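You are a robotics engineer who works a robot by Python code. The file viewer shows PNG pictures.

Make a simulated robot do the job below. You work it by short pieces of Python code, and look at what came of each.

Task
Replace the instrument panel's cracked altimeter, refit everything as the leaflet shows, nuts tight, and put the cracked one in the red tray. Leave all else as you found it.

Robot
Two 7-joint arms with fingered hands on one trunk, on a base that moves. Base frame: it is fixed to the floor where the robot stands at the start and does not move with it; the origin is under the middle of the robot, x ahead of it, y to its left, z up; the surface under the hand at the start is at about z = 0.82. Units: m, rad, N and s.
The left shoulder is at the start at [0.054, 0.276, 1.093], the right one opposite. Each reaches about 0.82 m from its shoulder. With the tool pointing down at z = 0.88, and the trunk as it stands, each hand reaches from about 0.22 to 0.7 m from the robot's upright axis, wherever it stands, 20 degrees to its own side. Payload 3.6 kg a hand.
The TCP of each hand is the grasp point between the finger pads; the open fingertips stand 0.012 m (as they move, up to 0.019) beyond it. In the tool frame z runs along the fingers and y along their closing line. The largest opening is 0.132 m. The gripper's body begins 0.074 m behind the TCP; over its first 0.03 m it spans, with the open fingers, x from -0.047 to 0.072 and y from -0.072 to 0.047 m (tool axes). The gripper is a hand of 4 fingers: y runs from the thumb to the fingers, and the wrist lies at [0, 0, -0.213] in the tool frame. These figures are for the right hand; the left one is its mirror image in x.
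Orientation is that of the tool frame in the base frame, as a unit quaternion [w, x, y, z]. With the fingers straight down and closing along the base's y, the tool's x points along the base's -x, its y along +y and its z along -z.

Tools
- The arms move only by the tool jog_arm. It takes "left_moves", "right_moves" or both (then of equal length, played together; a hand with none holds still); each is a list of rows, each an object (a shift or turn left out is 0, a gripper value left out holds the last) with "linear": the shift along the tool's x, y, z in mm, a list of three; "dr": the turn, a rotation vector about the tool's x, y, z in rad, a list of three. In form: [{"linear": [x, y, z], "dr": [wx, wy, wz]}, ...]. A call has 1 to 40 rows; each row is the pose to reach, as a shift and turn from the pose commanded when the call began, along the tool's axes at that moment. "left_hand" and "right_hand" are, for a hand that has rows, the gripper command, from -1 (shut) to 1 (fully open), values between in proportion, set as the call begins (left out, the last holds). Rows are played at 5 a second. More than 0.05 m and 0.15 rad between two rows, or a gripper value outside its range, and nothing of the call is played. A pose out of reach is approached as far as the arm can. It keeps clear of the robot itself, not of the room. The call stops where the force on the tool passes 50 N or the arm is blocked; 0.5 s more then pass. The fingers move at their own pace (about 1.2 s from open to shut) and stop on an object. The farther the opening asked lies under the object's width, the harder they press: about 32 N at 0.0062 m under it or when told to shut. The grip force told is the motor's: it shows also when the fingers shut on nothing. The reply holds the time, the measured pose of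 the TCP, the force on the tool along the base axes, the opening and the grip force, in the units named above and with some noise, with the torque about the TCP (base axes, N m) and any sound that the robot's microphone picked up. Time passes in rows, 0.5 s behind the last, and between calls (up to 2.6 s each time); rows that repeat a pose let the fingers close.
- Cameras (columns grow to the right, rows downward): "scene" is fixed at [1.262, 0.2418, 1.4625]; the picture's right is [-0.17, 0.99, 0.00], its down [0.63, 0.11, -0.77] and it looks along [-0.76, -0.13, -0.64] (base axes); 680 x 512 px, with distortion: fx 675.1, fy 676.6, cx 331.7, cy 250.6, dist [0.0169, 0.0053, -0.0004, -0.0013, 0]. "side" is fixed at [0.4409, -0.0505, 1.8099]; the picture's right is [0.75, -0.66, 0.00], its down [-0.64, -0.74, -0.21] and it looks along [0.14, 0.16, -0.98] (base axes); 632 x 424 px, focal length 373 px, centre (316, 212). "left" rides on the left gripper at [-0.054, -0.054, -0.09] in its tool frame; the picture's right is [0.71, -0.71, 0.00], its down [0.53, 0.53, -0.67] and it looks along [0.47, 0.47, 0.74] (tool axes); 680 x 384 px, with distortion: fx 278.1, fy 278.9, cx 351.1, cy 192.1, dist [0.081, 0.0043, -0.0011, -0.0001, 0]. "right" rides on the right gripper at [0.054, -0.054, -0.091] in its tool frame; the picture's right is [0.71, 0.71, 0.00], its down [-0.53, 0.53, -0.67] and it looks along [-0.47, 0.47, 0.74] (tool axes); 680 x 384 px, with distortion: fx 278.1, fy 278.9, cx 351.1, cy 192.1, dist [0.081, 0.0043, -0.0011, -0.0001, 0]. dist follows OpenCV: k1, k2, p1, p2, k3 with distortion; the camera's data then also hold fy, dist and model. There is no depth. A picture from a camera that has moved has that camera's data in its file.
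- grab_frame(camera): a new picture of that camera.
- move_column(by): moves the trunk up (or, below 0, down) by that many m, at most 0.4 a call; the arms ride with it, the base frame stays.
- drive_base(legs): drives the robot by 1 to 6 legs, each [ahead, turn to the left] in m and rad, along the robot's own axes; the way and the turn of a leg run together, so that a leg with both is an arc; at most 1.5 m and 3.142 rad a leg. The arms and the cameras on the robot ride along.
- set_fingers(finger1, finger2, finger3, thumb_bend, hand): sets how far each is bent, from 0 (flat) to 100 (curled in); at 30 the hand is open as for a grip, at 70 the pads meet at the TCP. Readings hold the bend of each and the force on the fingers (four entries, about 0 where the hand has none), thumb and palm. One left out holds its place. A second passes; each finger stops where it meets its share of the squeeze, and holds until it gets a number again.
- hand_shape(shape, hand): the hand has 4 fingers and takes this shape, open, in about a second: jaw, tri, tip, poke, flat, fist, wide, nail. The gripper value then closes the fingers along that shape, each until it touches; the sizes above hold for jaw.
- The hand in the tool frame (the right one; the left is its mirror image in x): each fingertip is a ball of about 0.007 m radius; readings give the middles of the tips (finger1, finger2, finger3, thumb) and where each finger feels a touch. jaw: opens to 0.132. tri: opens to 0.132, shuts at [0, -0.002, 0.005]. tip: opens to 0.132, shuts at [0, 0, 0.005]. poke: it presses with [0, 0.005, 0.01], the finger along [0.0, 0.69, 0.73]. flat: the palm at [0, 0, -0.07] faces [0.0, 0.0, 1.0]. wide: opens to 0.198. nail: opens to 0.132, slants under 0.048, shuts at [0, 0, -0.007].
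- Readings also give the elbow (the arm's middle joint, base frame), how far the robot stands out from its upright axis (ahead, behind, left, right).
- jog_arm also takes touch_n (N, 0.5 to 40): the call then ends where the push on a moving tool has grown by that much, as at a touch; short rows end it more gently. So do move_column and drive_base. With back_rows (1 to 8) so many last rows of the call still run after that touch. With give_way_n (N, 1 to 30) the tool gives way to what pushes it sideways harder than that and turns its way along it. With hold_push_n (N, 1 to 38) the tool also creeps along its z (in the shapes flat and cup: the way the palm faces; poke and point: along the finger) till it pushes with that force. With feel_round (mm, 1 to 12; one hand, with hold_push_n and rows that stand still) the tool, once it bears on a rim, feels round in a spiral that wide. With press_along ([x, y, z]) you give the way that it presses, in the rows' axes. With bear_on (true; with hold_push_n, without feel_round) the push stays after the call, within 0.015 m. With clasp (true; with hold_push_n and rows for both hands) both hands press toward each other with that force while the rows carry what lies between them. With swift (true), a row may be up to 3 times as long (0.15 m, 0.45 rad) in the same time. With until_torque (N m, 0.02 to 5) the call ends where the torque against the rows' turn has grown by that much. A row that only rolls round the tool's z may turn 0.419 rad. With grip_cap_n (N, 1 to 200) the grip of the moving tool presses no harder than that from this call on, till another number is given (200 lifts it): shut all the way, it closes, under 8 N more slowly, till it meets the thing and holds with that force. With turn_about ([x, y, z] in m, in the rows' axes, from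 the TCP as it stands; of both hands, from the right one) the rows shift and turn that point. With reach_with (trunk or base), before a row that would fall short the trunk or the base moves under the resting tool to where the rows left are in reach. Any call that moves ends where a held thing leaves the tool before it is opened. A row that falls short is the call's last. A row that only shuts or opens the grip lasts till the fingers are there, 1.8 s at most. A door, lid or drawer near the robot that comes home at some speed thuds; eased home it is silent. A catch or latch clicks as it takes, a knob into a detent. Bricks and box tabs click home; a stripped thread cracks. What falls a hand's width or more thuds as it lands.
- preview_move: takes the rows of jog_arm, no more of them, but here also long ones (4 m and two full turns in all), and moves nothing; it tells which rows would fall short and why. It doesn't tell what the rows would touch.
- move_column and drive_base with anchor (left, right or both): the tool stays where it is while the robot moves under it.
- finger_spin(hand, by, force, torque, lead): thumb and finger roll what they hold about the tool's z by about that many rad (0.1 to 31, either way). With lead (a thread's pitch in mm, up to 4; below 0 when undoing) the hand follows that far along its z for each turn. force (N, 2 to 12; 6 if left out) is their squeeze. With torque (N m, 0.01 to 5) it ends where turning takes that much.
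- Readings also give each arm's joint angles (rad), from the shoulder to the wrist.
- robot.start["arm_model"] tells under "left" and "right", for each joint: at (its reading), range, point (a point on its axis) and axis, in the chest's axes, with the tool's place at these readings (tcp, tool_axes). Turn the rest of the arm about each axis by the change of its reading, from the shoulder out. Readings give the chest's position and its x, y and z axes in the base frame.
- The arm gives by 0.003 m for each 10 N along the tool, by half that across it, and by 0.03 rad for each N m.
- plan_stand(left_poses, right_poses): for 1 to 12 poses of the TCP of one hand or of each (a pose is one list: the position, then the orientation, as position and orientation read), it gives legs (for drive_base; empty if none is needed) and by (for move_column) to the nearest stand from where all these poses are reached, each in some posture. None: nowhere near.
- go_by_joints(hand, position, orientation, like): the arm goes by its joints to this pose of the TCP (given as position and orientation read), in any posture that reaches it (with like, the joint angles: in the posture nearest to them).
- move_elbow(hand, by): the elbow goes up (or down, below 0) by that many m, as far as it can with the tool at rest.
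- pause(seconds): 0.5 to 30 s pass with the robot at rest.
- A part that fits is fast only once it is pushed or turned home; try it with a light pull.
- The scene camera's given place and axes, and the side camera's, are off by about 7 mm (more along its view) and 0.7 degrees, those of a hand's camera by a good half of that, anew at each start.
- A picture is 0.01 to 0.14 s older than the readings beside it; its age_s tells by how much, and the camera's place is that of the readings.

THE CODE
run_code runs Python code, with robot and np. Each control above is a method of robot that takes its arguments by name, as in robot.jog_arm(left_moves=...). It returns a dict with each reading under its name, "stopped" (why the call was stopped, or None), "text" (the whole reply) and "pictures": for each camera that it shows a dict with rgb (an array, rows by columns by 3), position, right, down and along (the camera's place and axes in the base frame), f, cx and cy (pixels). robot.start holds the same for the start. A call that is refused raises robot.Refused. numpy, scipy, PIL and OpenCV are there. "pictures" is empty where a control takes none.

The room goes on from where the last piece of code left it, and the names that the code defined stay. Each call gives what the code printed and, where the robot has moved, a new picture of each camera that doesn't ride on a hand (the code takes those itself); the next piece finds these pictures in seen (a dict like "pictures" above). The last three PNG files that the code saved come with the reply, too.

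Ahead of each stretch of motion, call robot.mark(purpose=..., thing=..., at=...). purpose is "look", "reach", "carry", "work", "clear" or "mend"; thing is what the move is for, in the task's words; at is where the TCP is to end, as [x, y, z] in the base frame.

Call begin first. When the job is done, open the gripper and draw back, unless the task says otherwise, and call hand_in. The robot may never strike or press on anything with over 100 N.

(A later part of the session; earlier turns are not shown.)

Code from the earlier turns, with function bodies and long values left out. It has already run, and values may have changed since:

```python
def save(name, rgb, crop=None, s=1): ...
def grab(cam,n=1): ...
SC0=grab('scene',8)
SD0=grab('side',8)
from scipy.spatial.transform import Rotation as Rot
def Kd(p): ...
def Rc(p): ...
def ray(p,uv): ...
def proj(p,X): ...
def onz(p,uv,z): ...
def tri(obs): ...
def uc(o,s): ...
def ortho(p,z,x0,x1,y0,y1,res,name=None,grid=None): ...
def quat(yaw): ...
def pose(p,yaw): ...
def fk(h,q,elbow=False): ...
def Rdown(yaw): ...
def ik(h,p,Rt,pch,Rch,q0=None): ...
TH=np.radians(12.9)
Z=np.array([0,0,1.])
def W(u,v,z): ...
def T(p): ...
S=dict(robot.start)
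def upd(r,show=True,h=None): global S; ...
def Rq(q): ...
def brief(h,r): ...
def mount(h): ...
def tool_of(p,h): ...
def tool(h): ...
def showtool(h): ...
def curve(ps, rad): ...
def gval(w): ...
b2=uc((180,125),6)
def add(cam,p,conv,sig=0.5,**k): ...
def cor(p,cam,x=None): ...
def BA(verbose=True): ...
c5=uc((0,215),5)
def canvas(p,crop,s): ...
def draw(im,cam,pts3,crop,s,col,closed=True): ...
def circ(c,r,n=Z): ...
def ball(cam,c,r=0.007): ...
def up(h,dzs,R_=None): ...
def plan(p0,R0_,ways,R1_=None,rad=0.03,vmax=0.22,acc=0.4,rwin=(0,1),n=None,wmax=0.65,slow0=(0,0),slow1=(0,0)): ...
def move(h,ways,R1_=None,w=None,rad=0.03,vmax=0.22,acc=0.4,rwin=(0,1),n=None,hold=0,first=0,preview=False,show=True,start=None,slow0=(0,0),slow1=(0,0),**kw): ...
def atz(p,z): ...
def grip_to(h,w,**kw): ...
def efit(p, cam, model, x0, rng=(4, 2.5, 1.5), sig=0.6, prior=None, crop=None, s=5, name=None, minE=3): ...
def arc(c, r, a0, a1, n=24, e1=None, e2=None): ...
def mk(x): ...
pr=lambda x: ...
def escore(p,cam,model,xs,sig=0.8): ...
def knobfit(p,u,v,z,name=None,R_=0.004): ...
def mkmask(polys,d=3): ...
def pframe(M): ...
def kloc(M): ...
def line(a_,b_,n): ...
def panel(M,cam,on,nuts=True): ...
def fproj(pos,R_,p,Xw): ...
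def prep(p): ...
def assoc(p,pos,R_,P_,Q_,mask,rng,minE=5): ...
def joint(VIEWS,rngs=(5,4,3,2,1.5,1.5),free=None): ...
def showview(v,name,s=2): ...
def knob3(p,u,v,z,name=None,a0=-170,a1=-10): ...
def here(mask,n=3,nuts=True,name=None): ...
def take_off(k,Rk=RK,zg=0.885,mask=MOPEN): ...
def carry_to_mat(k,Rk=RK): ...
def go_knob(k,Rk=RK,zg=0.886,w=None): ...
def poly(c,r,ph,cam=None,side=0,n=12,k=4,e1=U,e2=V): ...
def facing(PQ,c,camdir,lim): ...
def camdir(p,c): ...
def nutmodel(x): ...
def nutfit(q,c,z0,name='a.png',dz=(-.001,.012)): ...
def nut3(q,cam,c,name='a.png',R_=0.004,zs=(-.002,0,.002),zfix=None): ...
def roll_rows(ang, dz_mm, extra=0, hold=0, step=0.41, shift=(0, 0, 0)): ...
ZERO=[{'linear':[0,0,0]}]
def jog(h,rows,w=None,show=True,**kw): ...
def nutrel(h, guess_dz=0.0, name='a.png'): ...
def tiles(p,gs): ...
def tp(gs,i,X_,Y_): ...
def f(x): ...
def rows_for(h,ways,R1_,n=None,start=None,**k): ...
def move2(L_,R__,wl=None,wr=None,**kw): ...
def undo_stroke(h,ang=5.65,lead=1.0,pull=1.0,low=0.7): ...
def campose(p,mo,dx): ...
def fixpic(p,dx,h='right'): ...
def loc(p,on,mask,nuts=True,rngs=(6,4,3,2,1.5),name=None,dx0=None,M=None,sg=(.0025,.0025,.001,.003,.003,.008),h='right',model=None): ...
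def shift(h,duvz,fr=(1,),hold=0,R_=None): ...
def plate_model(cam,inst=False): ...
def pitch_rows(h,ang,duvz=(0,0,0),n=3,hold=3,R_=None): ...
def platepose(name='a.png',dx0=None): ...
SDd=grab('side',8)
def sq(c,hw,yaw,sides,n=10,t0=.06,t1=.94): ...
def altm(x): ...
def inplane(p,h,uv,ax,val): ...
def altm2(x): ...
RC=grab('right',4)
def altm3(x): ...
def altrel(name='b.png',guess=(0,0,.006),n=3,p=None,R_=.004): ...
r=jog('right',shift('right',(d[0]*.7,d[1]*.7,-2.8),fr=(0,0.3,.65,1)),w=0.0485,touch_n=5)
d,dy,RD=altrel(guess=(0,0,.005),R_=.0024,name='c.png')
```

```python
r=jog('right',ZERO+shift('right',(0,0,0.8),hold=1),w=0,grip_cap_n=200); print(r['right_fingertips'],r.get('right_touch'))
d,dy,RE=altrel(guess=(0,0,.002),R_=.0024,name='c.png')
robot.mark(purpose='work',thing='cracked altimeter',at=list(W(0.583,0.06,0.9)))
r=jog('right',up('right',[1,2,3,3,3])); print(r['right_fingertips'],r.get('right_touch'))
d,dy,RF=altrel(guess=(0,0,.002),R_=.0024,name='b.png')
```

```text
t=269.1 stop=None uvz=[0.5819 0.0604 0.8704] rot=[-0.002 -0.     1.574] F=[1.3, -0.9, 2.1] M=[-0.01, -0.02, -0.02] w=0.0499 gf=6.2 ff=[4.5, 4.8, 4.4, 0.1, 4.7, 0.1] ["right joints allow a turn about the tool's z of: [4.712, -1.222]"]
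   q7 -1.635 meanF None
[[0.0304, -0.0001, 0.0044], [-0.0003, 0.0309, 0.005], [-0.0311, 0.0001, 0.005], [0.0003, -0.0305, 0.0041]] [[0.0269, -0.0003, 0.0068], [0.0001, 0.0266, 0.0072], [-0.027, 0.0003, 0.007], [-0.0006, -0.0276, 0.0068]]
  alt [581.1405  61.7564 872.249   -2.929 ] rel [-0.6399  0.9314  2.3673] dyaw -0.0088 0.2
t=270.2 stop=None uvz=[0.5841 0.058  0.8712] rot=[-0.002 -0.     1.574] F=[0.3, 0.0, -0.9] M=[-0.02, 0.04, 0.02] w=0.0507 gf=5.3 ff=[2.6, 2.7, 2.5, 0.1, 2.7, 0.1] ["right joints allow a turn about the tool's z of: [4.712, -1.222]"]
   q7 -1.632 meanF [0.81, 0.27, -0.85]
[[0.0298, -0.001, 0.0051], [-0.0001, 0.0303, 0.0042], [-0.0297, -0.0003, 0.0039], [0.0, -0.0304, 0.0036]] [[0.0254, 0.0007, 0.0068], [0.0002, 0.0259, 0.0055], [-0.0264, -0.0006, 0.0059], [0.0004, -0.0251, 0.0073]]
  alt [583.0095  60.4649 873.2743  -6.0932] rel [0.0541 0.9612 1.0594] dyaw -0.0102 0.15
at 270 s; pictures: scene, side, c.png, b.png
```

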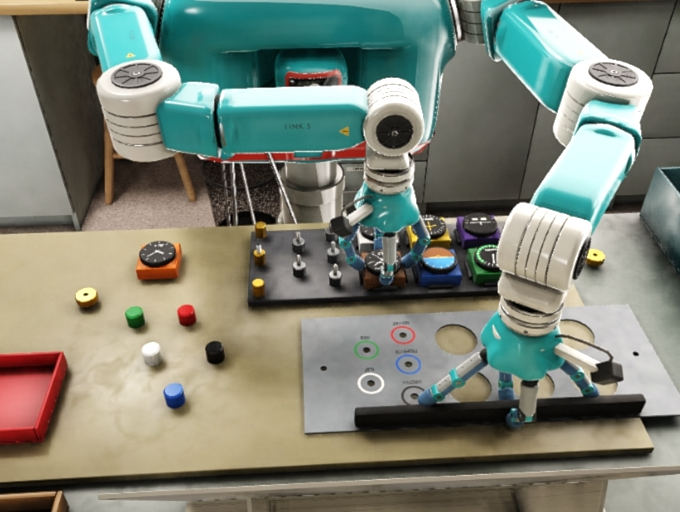

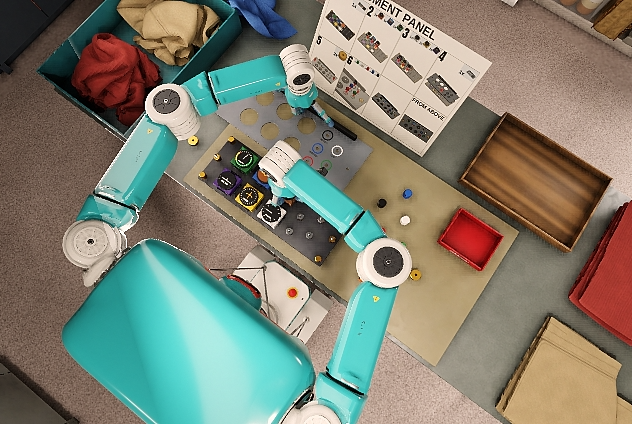

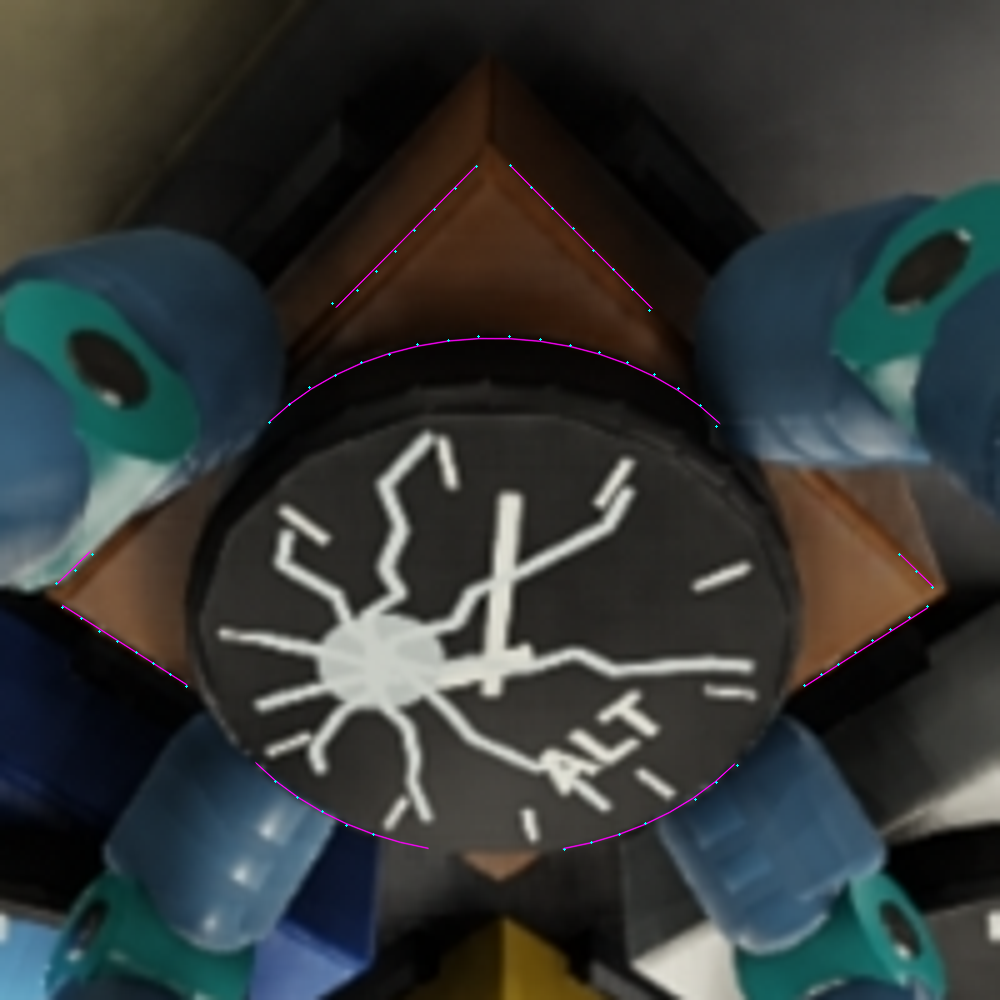

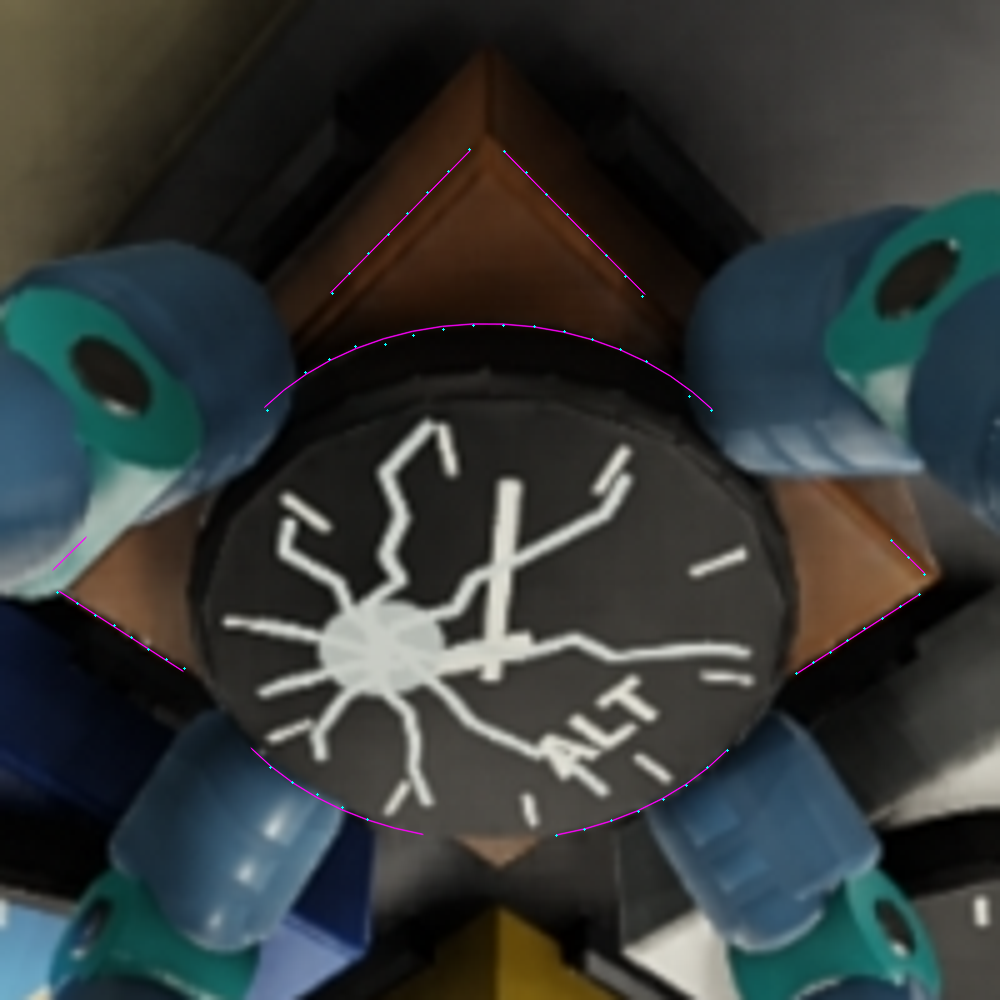

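```python
r=jog('right',ZERO*3,w=0,grip_cap_n=200); print(r['right_fingertips'],r.get('right_touch')); print(r['text'])
d,dy,RF=altrel(guess=(0,0,.001),R_=.0024,name='b.png')
```

```text
t=270.9 stop=None uvz=[0.5841 0.0582 0.8714] rot=[-0.002 -0.     1.574] F=[0.3, -0.5, -1.0] M=[-0.05, -0.05, 0.0] w=0.0507 gf=4.9 ff=[2.7, 2.8, 2.5, 0.0, 2.7, 0.1] ["right joints allow a turn about the tool's z of: [4.712, -1.222]"]
   q7 -1.632 meanF [0.3, 0.05, -0.98]
[[0.0298, -0.001, 0.0051], [-0.0001, 0.0303, 0.0042], [-0.0297, -0.0003, 0.0039], [0.0, -0.0304, 0.0036]] [[0.0253, 0.0004, 0.0075], [0.0002, 0.0259, 0.0065], [-0.0258, -0.0003, 0.006], [0.0001, -0.0254, 0.0066]]
t: 270.9
left_position: [0.7461, 0.3507, 0.8477]
left_orientation: [-0.024, 0.783, -0.621, 0.02]
left_wrist_force: [-0.1, -0.1, -3.8]
left_mean force: [-0.15, -0.1, -3.54]
left_wrist_torque: [0.08, -0.11, -0.02]
left_grip_width: 0.0766
left_grip_force: 31.2
left_shape: fingers
left_bend: [13.0, 70.0, 7.0, 62.0]
left_finger forces: [14.4, 6.4, 13.6, 0.1, 27.6, 0.0]
left_fingertips: [[-0.0887, 0.0, -0.0046], [-0.0002, 0.0068, 0.0061], [0.0947, 0.0002, -0.0084], [0.0003, -0.0182, 0.0041]]
left_touch: [[-0.0905, -0.0042, -0.005], [0.0001, 0.006, 0.0136], [0.0952, -0.004, -0.0081], [0.0004, -0.0148, 0.0047]]
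left_joint angles: [1.468, 0.611, -1.199, 0.944, -1.679, 1.51, 0.63]
left_elbow: [0.4556, 0.4313, 1.0704]
right_position: [0.5564, 0.1871, 0.8714]
right_orientation: [0.0, 0.783, -0.622, 0.001]
right_wrist_force: [0.3, -0.5, -1.0]
right_mean force: [0.3, 0.05, -0.98]
right_wrist_torque: [-0.05, -0.05, 0.0]
right_grip_width: 0.0507
right_grip_force: 4.9
right_shape: jaw
right_bend: [56.0, 56.0, 56.0, 55.0]
right_finger forces: [2.7, 2.8, 2.5, 0.0, 2.7, 0.1]
right_fingertips: [[0.0298, -0.001, 0.0051], [-0.0001, 0.0303, 0.0042], [-0.0297, -0.0003, 0.0039], [0.0, -0.0304, 0.0036]]
right_touch: [[0.0253, 0.0004, 0.0075], [0.0002, 0.0259, 0.0065], [-0.0258, -0.0003, 0.006], [0.0001, -0.0254, 0.0066]]
right_joint angles: [1.646, 0.15, -1.234, 1.354, 1.524, -1.606, -1.632]
right_elbow: [0.5743, -0.1044, 1.0763]
right joints allow a turn about the tool's z of: [4.712, -1.222]
trunk travel left (down, up): [-0.348, 0.328]
robot x, y, heading: [0.1791, 0.0128, 0.22]
stands out: [0.695, 0.254, 0.417, 0.351]
chest position: [0.1948, 0.0149, 1.0694]
chest axes: [[0.974, 0.2171, -0.0655], [-0.2175, 0.9761, -0.0001], [0.0639, 0.0144, 0.9979]]
  alt [582.0694  60.4612 872.73    13.6539] rel [-0.937   0.7741  0.4258] dyaw 0.0093 0.3
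at 271 s; pictures: scene, side, b.png
```

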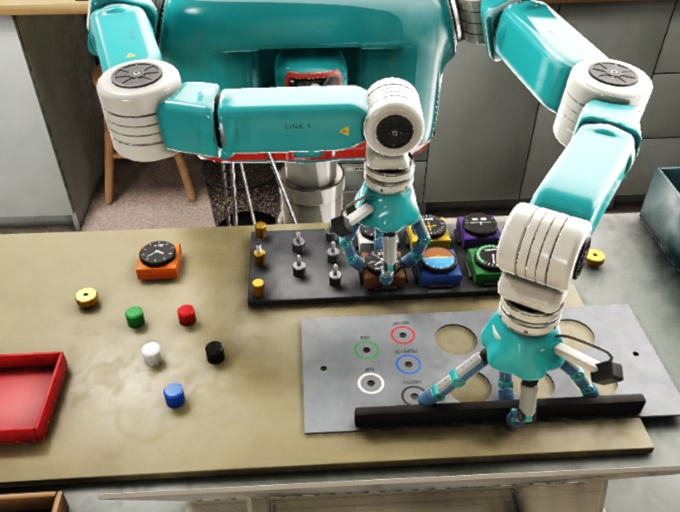

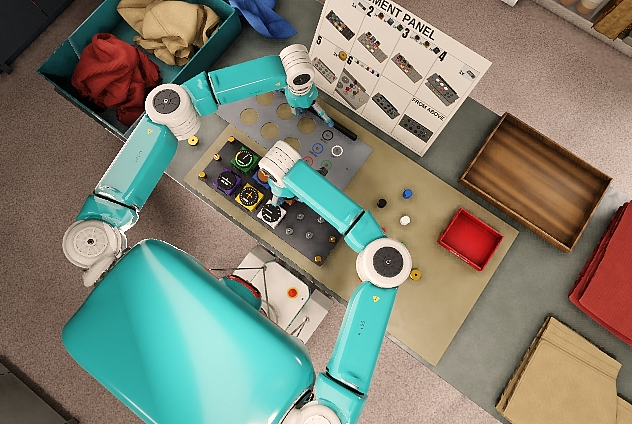

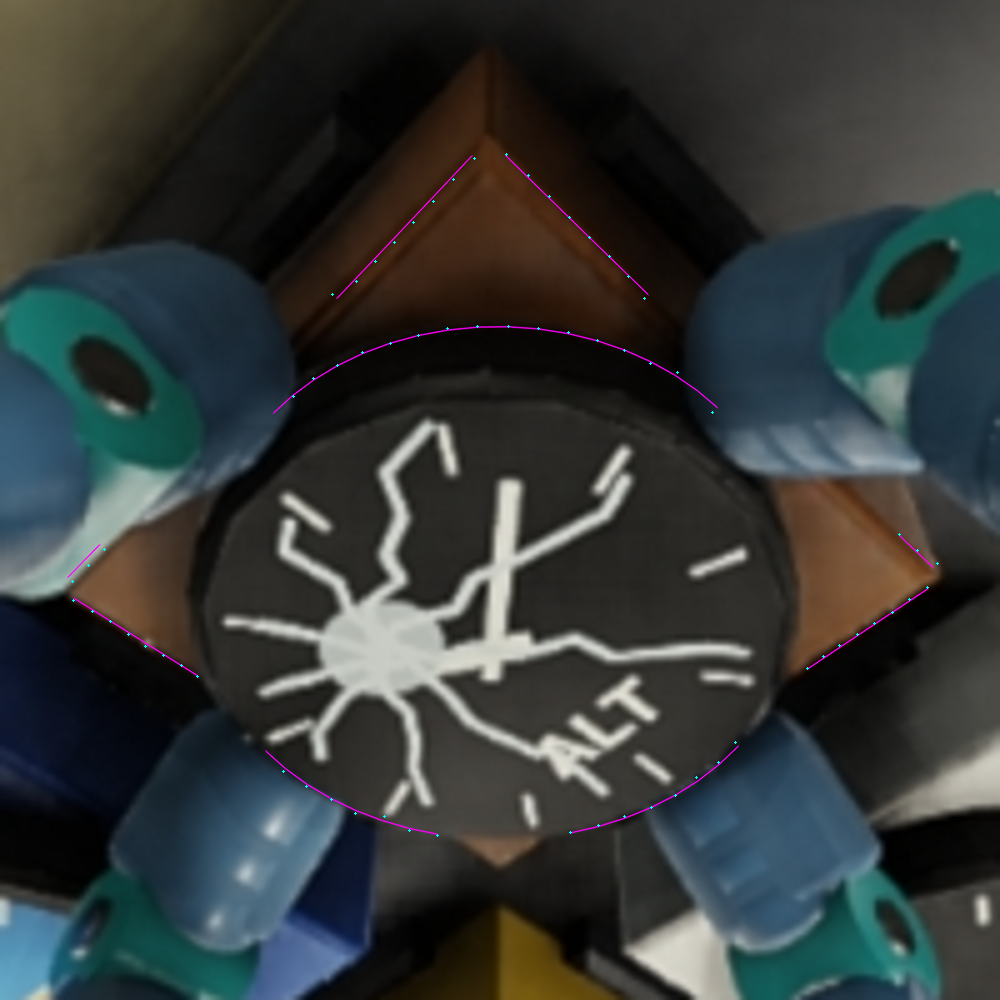

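```python
r=jog('right',up('right',[1,2,3,3,3])); print(r['right_fingertips'],r.get('right_touch'))
d,dy,RF=altrel(guess=(0,0,0),R_=.0024,name='b.png'); save('a.png',RF['rgb'],s=2)
```

```text
t=272.4 stop=None uvz=[0.5832 0.0596 0.8763] rot=[-0.002 -0.     1.574] F=[0.6, 0.2, -0.5] M=[0.02, -0.02, 0.0] w=0.0484 gf=13.4 ff=[8.3, 8.6, 8.2, 0.0, 8.5, 0.0] ["right joints allow a turn about the tool's z of: [4.712, -1.222]"]
   q7 -1.632 meanF [0.46, 0.41, -0.77]
[[0.0292, 0.0, 0.0045], [-0.0005, 0.0295, 0.0045], [-0.0293, -0.0006, 0.0035], [0.0005, -0.029, 0.0055]] [[0.0251, 0.0001, 0.0051], [-0.0003, 0.0259, 0.0058], [-0.0252, 0.0007, 0.0054], [-0.0002, -0.0249, 0.0063]]
  alt [582.6161  60.854  874.9737  -9.4661] rel [-0.5454  1.0627  0.3263] dyaw -0.0112 0.18
at 272 s; pictures: scene, side, b.png, a.png
```

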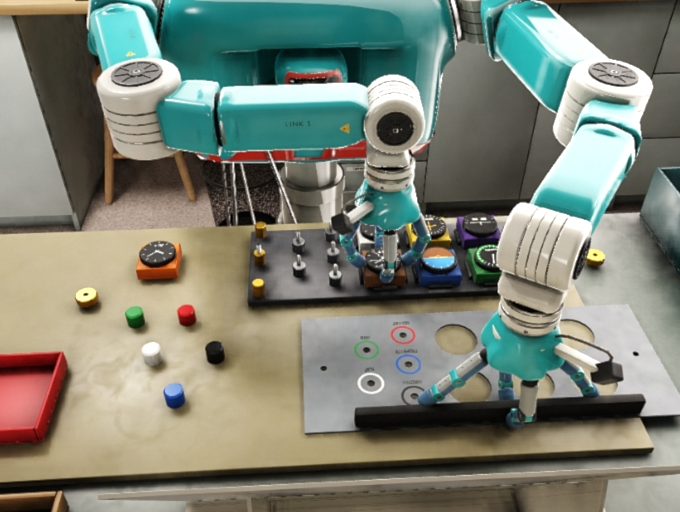

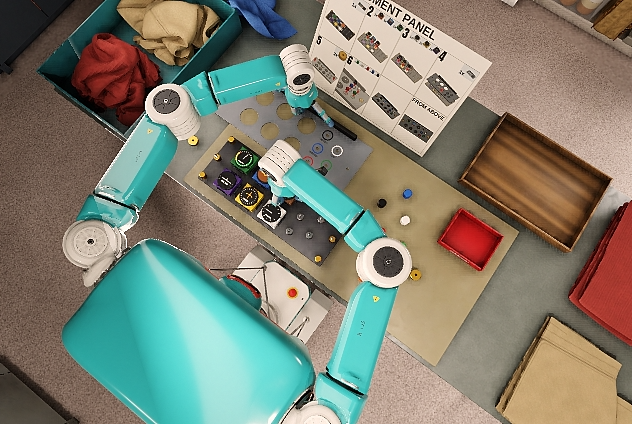

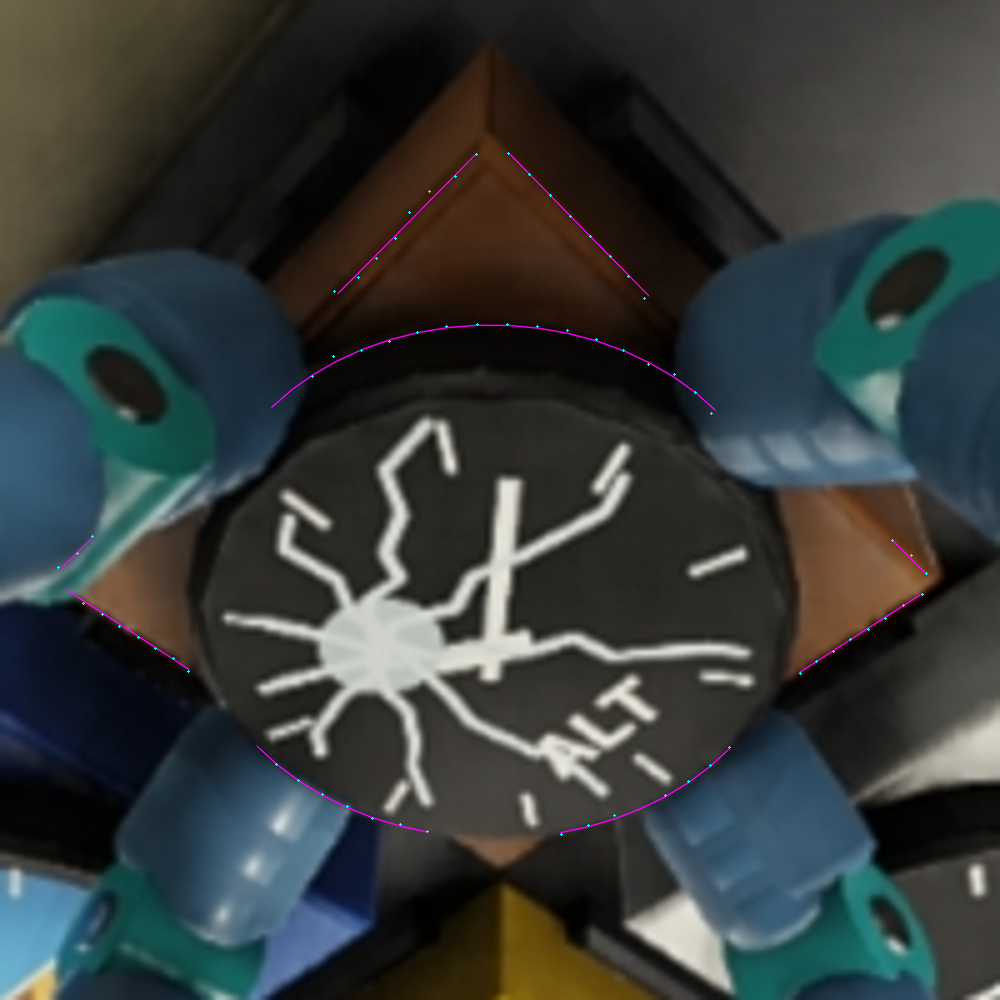

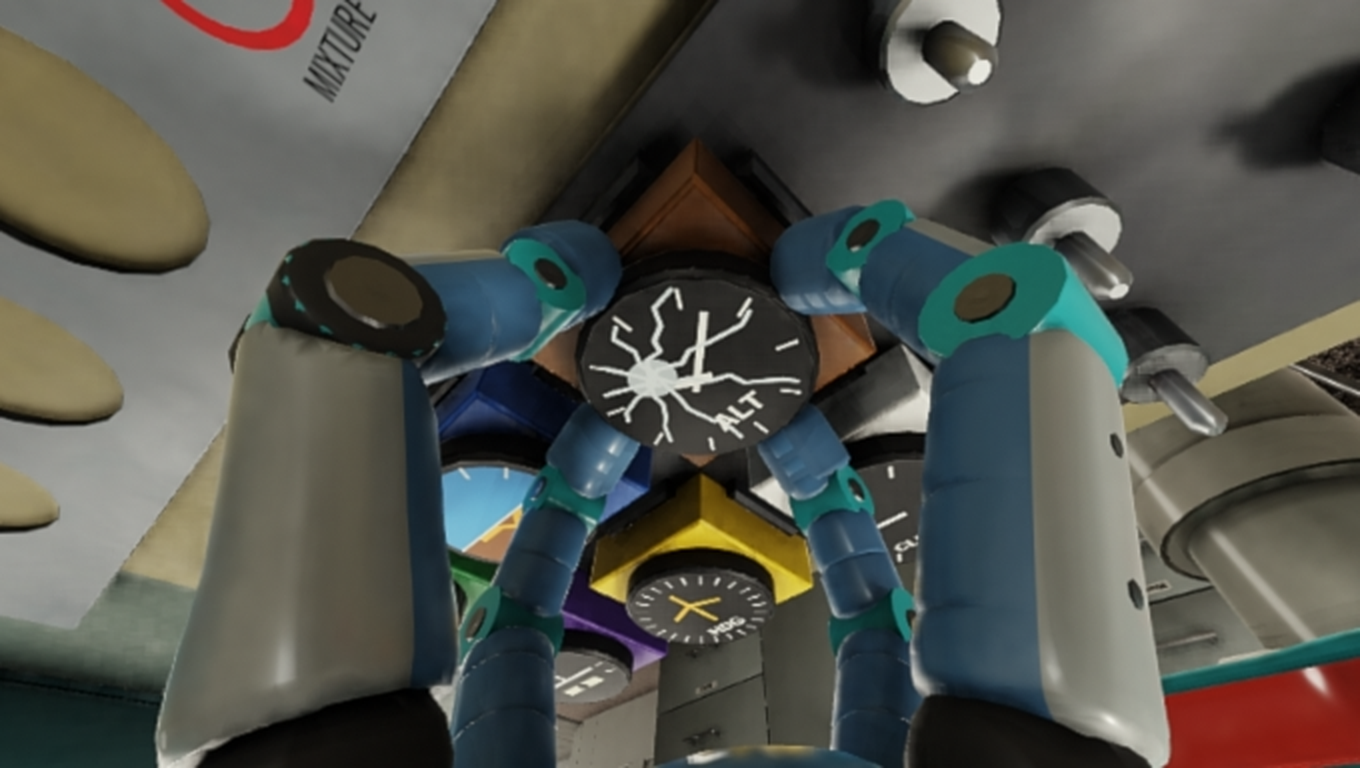

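```python
robot.mark(purpose='carry',thing='cracked altimeter',at=list(W(0.77,-0.39,0.866)))
RSEAT=RF
p0,R0_=tool('right')
r=move('right',[atz(p0,0.915)],None,vmax=0.07,acc=0.2); print(r['right_fingertips'],r.get('right_touch'))
d,dy,RUP=altrel(guess=(0,0,0),R_=.0024,name='b.png'); save('a.png',RUP['rgb'],s=2); print(S['right_grip_force'])
s5=uc((330,170),5); cD=cor(SD0,'side'); cS0=cor(SC0,'scene')
Pa,e=tri([(cD,s5(537,357)),(cS0,c5(310,684))]); Pb,e2=tri([(cD,s5(658,190)),(cS0,c5(170,1068))]); print(T(Pa),e,T(Pb),e2)
cs=[T(onz(cD,s5(*uv),(Pa[2]+Pb[2])/2)) for uv in [(658,190),(870,333),(757,505),(537,357)]]; print(np.array(cs),np.mean(cs,0))
cD1=cor(SDd,'side'); print('new',[T(onz(cD1,b2(*uv),0.853)) for uv in [(1150,820),(1250,905),(1174,1003),(1072,925)]])
```

```text
t=273.9 stop=None uvz=[0.5826 0.0617 0.916 ] rot=[-0.002 -0.     1.574] F=[-0.1, -0.8, -0.5] M=[-0.02, 0.0, 0.01] w=0.0479 gf=25.8 ff=[19.2, 19.5, 18.4, 0.0, 18.6, 0.1] ["right joints allow a turn about the tool's z of: [4.538, -1.222]"]
right true uvz [0.5823 0.0592 0.9167] rot [-0.0026  0.0027  1.5755]
[[0.0292, 0.0, 0.0045], [-0.0005, 0.0295, 0.0045], [-0.028, 0.0002, 0.0033], [0.0005, -0.0278, 0.0042]] [[0.0255, 0.0001, 0.0053], [0.0016, 0.0261, 0.005], [-0.0252, 0.0009, 0.0048], [0.0, -0.0243, 0.0049]]
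  alt [581.6863  59.9182 917.5625  23.2231] rel [-0.5919  0.709   0.8976] dyaw 0.0185 0.3
25.8
[ 0.7074 -0.3323  0.854 ] [3.1, 3.1] [ 0.8187 -0.334   0.8581] [1.8, 1.8]
[[ 0.8189 -0.3327  0.8561]
 [ 0.8192 -0.462   0.8561]
 [ 0.7081 -0.4604  0.8561]
 [ 0.7058 -0.3288  0.8561]] [ 0.763  -0.396   0.8561]
new [array([ 0.5621, -0.2211,  0.853 ]), array([ 0.5577, -0.2758,  0.853 ]), array([ 0.5048, -0.2728,  0.853 ]), array([ 0.5059, -0.2195,  0.853 ])]
at 274 s; pictures: scene, side, b.png, a.png
```

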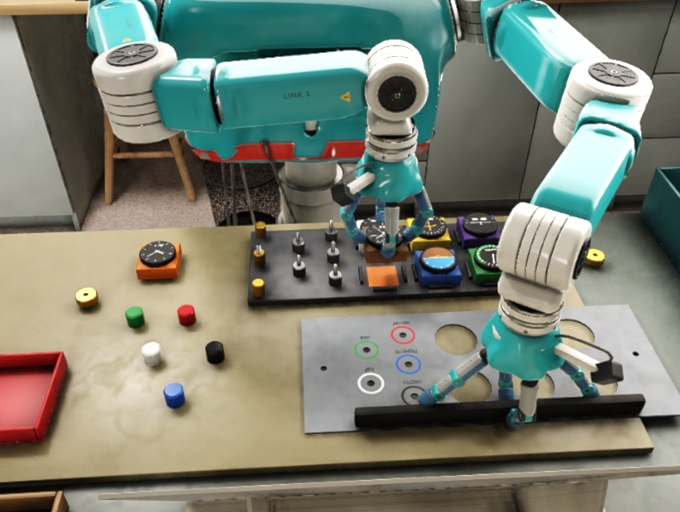

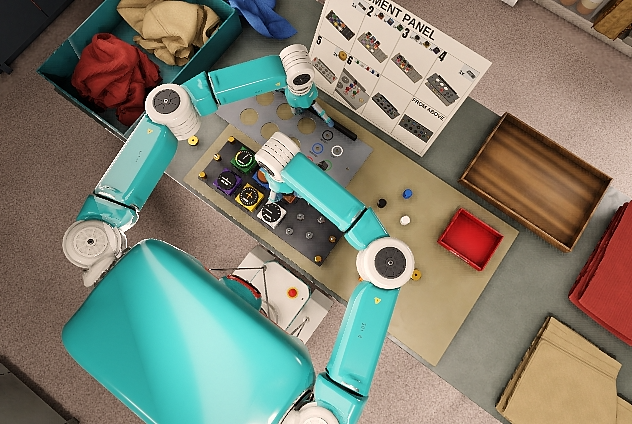

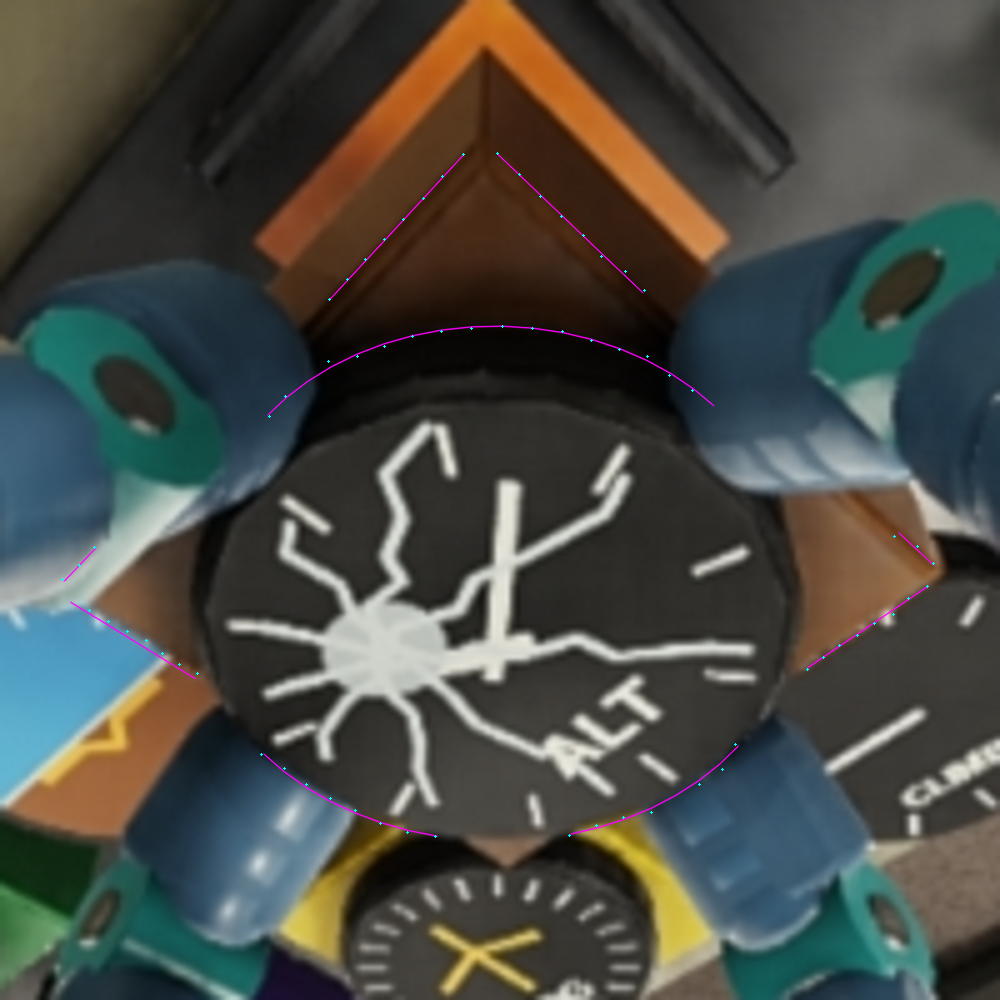

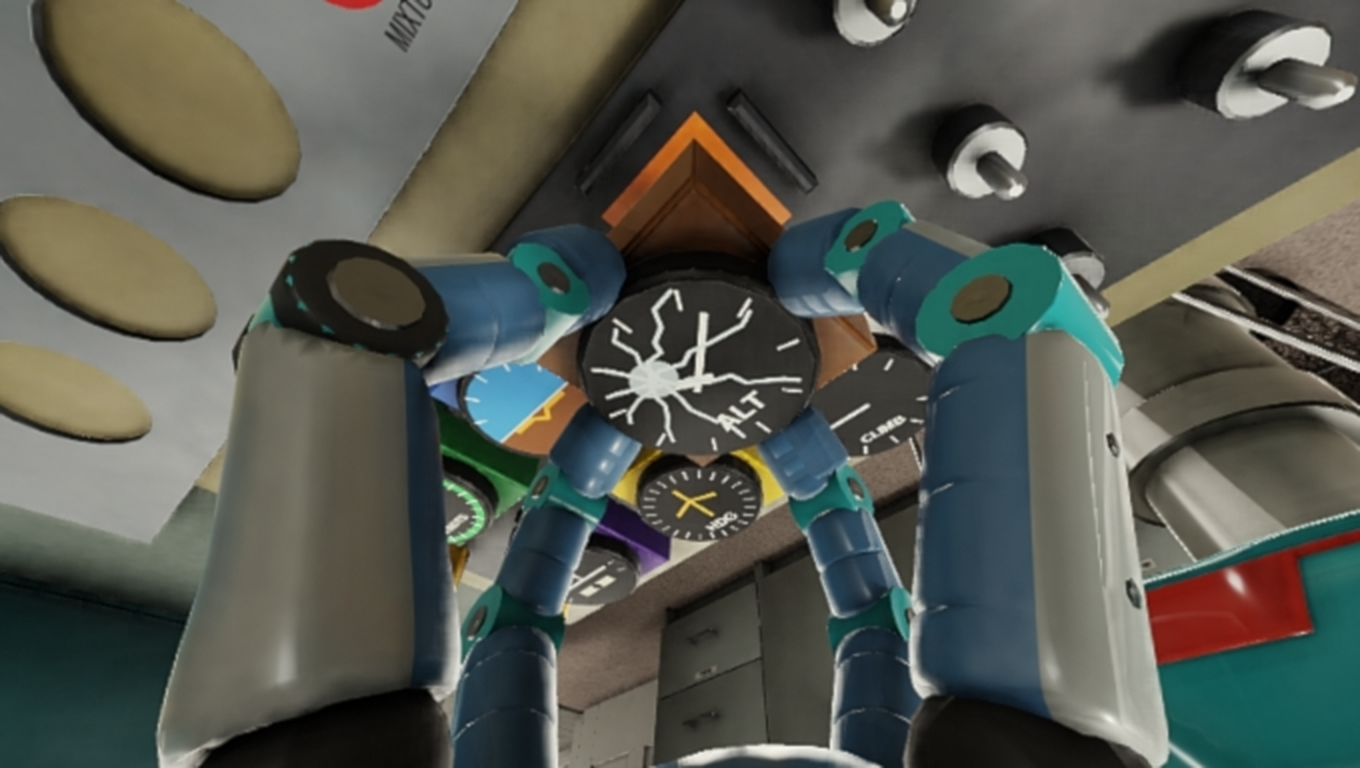

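```python
import inspect
p=grab('scene',2); save('a.png',p['rgb'])
p=grab('right',2); save('b.png',p['rgb'])
print(T(tool('right')[0]))
```

```text
[0.5823 0.0592 0.9167]
at 274 s; pictures: a.png, b.png
```

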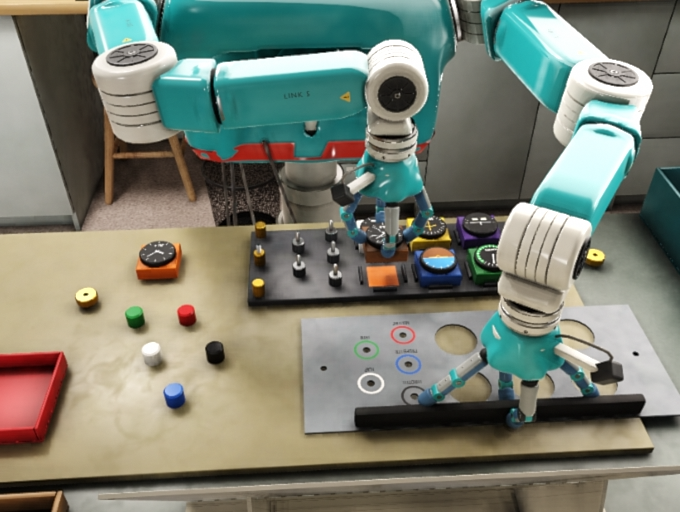

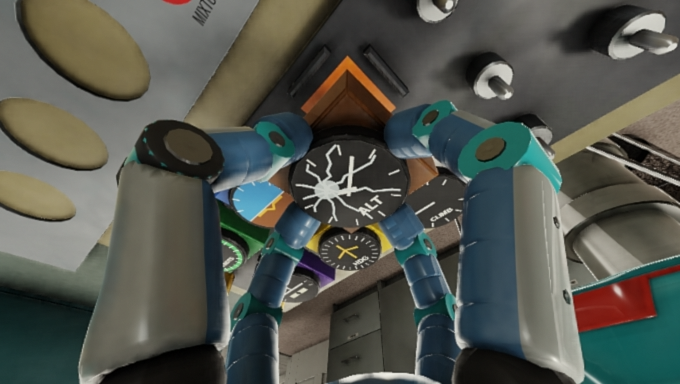

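```python
ways=[W(0.5823,0.059,0.935),W(0.763,-0.396,0.925),W(0.763,-0.396,0.872)]
for y in (90,70,60,45):
    print(y); move('right',ways,Rdown(TH+np.radians(y)),rad=0.04,preview=True)
print(robot.start['arm_model']['right'] if False else '')
print(RUP.keys() if isinstance(RUP,dict) else type(RUP))
```

```text
90
15 every row is in reach
right fingertips at the last pose, as now bent (base frame): [[0.839, -0.243, 0.868], [0.804, -0.222, 0.868], [0.826, -0.188, 0.868], [0.859, -0.209, 0.868]]
70
15 every row is in reach
right fingertips at the last pose, as now bent (base frame): [[0.829, -0.244, 0.868], [0.803, -0.212, 0.868], [0.836, -0.187, 0.868], [0.86, -0.219, 0.868]]
60
15 every row is in reach
right fingertips at the last pose, as now bent (base frame): [[0.824, -0.243, 0.868], [0.804, -0.207, 0.868], [0.84, -0.188, 0.868], [0.859, -0.223, 0.868]]
45
15 every row is in reach
right fingertips at the last pose, as now bent (base frame): [[0.817, -0.24, 0.868], [0.808, -0.2, 0.868], [0.847, -0.191, 0.868], [0.856, -0.23, 0.868]]

dict_keys(['position', 'right', 'down', 'along', 'f', 'cx', 'cy', 'fy', 'dist', 'model', 'age_s', 'rgb'])
at 274 s; pictures: scene, side
```

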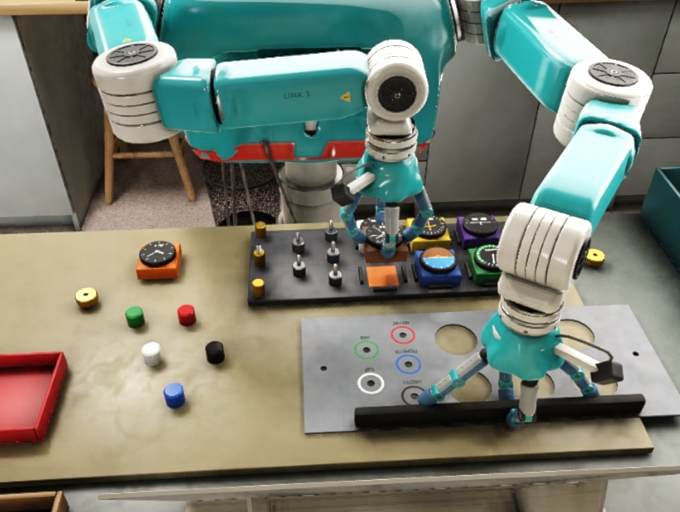

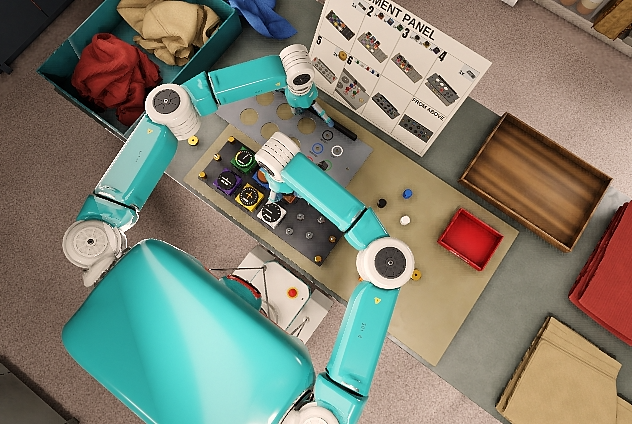

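```python
robot.mark(purpose='carry',thing='cracked altimeter to the red tray',at=[float(x) for x in W(0.763,-0.396,0.865)])
R60=Rdown(TH+np.radians(60))
r=move('right',[W(0.5823,0.059,0.935),W(0.763,-0.396,0.925),W(0.763,-0.396,0.874)],R60,rad=0.04,slow1=(0.015,0.05))
p=grab('right',2); save('b.png',p['rgb'])
print(r['text'])
```

```text
t=278.0 stop=None uvz=[ 0.7654 -0.3944  0.8741] rot=[-0.004 -0.     1.05 ] F=[-0.3, 0.6, -1.1] M=[0.0, 0.01, 0.01] w=0.0477 gf=31.9 ff=[27.0, 27.6, 27.5, 0.0, 26.4, 0.0] ["right joints allow a turn about the tool's z of: [5.236, -0.698]"]
right true uvz [ 0.7643 -0.3958  0.8733] rot [-0.0043 -0.0006  1.0486]
t: 278.0
left_position: [0.7461, 0.3507, 0.8477]
left_orientation: [-0.024, 0.783, -0.621, 0.02]
left_wrist_force: [-0.9, 0.3, -2.3]
left_wrist_torque: [0.12, -0.09, 0.05]
left_grip_width: 0.0766
left_grip_force: 30.8
left_shape: fingers
left_bend: [14.0, 70.0, 7.0, 62.0]
left_finger forces: [14.6, 6.2, 13.5, 0.1, 27.6, 0.0]
left_fingertips: [[-0.0887, 0.0, -0.0046], [-0.0002, 0.0068, 0.0061], [0.0947, 0.0002, -0.0084], [0.0003, -0.0182, 0.0041]]
left_touch: [[-0.09, -0.0032, -0.0045], [-0.0006, 0.0059, 0.0132], [0.0957, -0.0044, -0.0083], [0.0007, -0.015, 0.0047]]
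left_joint angles: [1.47, 0.613, -1.199, 0.946, -1.679, 1.511, 0.63]
left_elbow: [0.4573, 0.4326, 1.0694]
right_position: [0.8341, -0.2136, 0.8741]
right_orientation: [0.0, -0.595, 0.803, -0.002]
right_wrist_force: [-0.3, 0.6, -1.1]
right_wrist_torque: [0.0, 0.01, 0.01]
right_grip_width: 0.0477
right_grip_force: 31.9
right_shape: jaw
right_bend: [58.0, 57.0, 57.0, 56.0]
right_finger forces: [27.0, 27.6, 27.5, 0.0, 26.4, 0.0]
right_fingertips: [[0.0283, 0.0001, 0.0045], [-0.0005, 0.0295, 0.0045], [-0.028, 0.0002, 0.0033], [-0.0001, -0.0263, 0.0041]]
right_touch: [[0.0253, 0.0012, 0.0072], [-0.0019, 0.0255, 0.0071], [-0.0282, -0.0021, 0.0113], [-0.0014, -0.0235, 0.0037]]
right_joint angles: [1.368, 0.977, -1.126, 1.129, 1.534, -1.604, -2.197]
right_elbow: [0.5828, -0.3659, 1.0816]
right joints allow a turn about the tool's z of: [5.236, -0.698]
trunk travel left (down, up): [-0.348, 0.328]
robot x, y, heading: [0.1791, 0.0128, 0.22]
stands out: [0.695, 0.254, 0.418, 0.52]
chest position: [0.1953, 0.0154, 1.0688]
chest axes: [[0.9739, 0.2171, -0.0661], [-0.2176, 0.976, 0.0], [0.0645, 0.0144, 0.9978]]
at 278 s; pictures: scene, side, b.png
```

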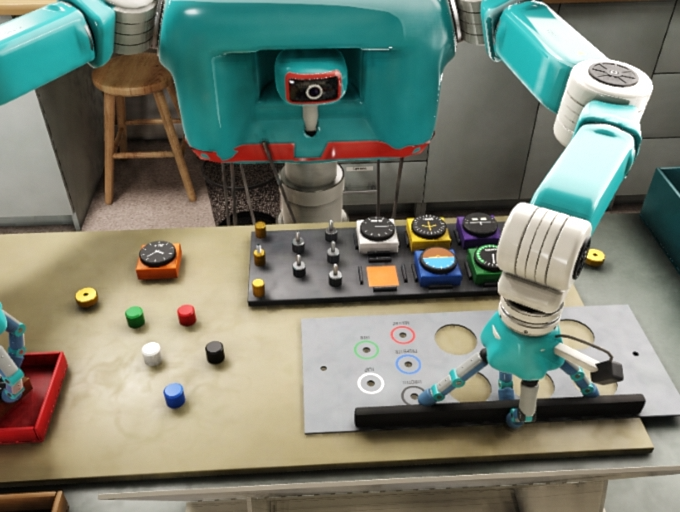

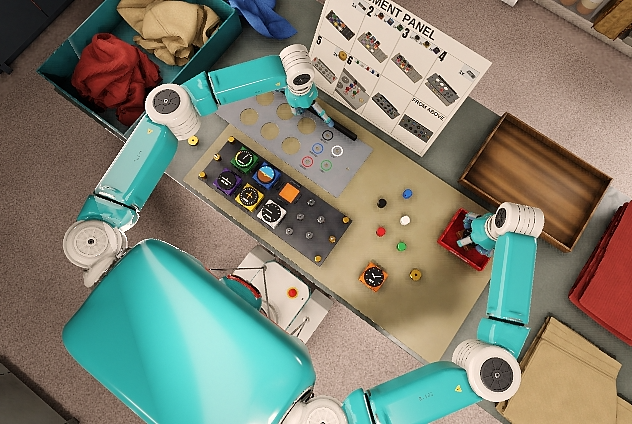

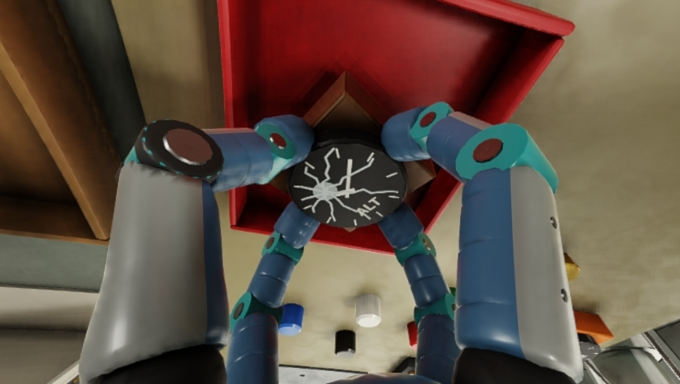

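```python
r=jog('right',up('right',[-2,-4,-6,-8,-10,-12,-14]),touch_n=2.0)
showtool('right')
p=grab('right',2); save('b.png',p['rgb'])
s=grab('scene',3); save('a.png',s['rgb'],crop=(100,200,440,330),s=3)
```

```text
t=279.9 stop=stopped in row 7 (right hand): the force on the tool changed by as much as was asked; the commanded pose now lies on the row's line, as far along as the tool got uvz=[ 0.7632 -0.3966  0.8658] rot=[-0.004 -0.     1.05 ] F=[-0.1, -0.2, 0.8] M=[0.0, 0.01, -0.01] w=0.0477 gf=32.5 ff=[27.3, 27.6, 28.0, 0.1, 25.8, 0.0] ["right joints allow a turn about the tool's z of: [5.236, -0.698]", "stopped in row 7 (right hand): the force on the tool changed by as much as was asked; the commanded pose now lies on the row's line, as far along as the tool got"]
   q7 -2.197 meanF None
right true uvz [ 0.7629 -0.3947  0.8656] rot [-0.0007 -0.0016  1.0499]
at 280 s; pictures: scene, side, b.png, a.png
```

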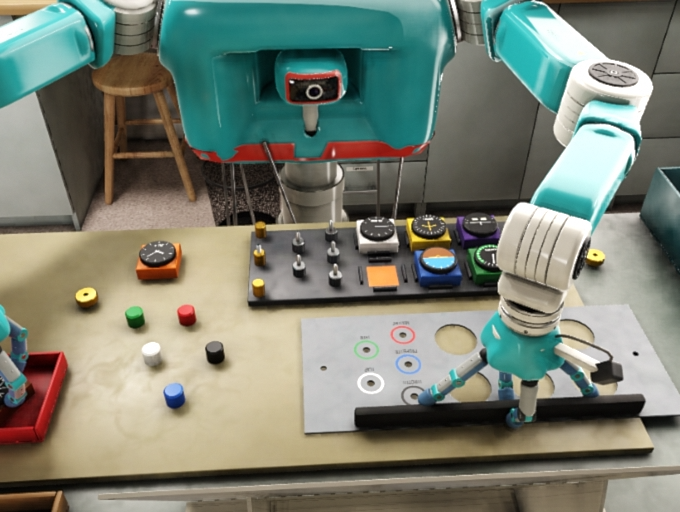

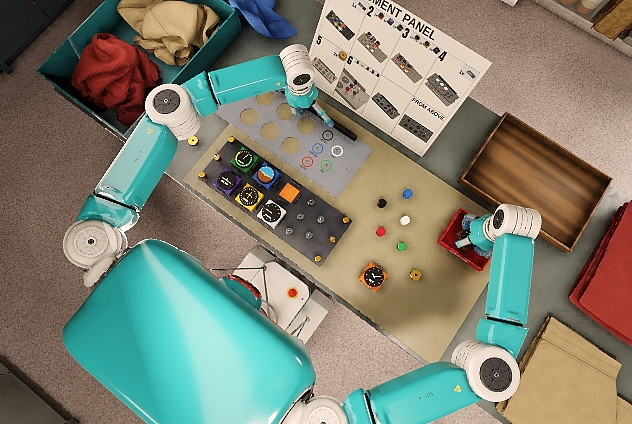

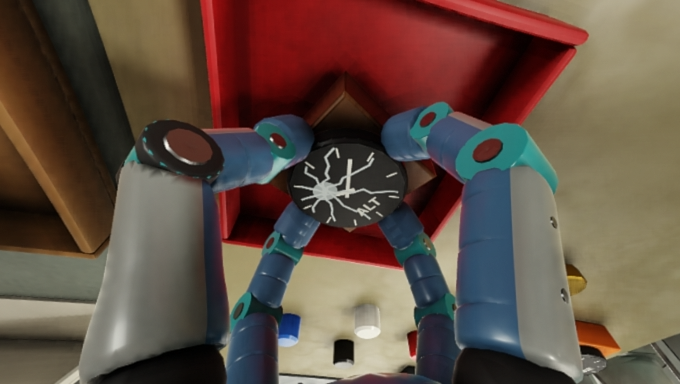

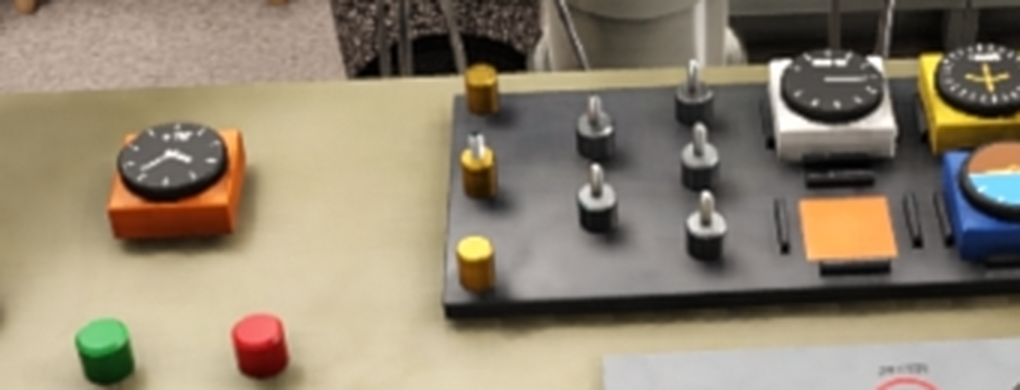

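```python
robot.mark(purpose='clear',thing='cracked altimeter in the red tray',at=[float(x) for x in W(0.763,-0.395,0.905)])
r=jog('right',[{'linear':[0,0,0]}]*2,w=0.064)
robot.mark(purpose='reach',thing='new altimeter',at=[float(x) for x in W(0.5325,-0.2475,0.8625)])
RNA=Rdown(TH+np.pi/2-0.045)
p0=T(tool('right')[0])
r=move('right',[W(p0[0],p0[1],0.915),W(0.5325,-0.2475,0.915),W(0.5325,-0.2475,0.882)],RNA,rad=0.03,rwin=(0.2,0.9),hold=1)
d,dy,p=altrel(guess=(0,0,-0.020),R_=.006)
save('a.png',p['rgb'])
```

```text
t=281.3 stop=None uvz=[ 0.7633 -0.3966  0.866 ] rot=[-0.004 -0.     1.05 ] F=[0.0, -0.3, 0.1] M=[-0.02, 0.02, -0.01] w=0.0641 gf=0.0 ff=[0.1, 0.0, 0.1, 0.1, 0.1, 0.0] ["right joints allow a turn about the tool's z of: [5.236, -0.698]"]
   q7 -2.196 meanF [-0.02, -0.07, -0.06]
t=283.9 stop=None uvz=[ 0.5334 -0.2455  0.8804] rot=[-0.002 -0.002  1.52 ] F=[0.2, -0.8, -0.1] M=[0.0, -0.04, -0.01] w=0.064 gf=0.0 ff=[0.0, 0.1, 0.0, 0.0, 0.0, 0.0] ["right joints allow a turn about the tool's z of: [4.712, -1.222]"]
right true uvz [ 0.532  -0.2466  0.8807] rot [ 0.0004 -0.0017  1.517 ]
  alt [ 532.6719 -251.4026  856.7157 -116.0401] rel [  0.6811  -4.7669 -23.9901] dyaw -0.0622 0.25
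at 284 s; pictures: scene, side, b.png, a.png
```

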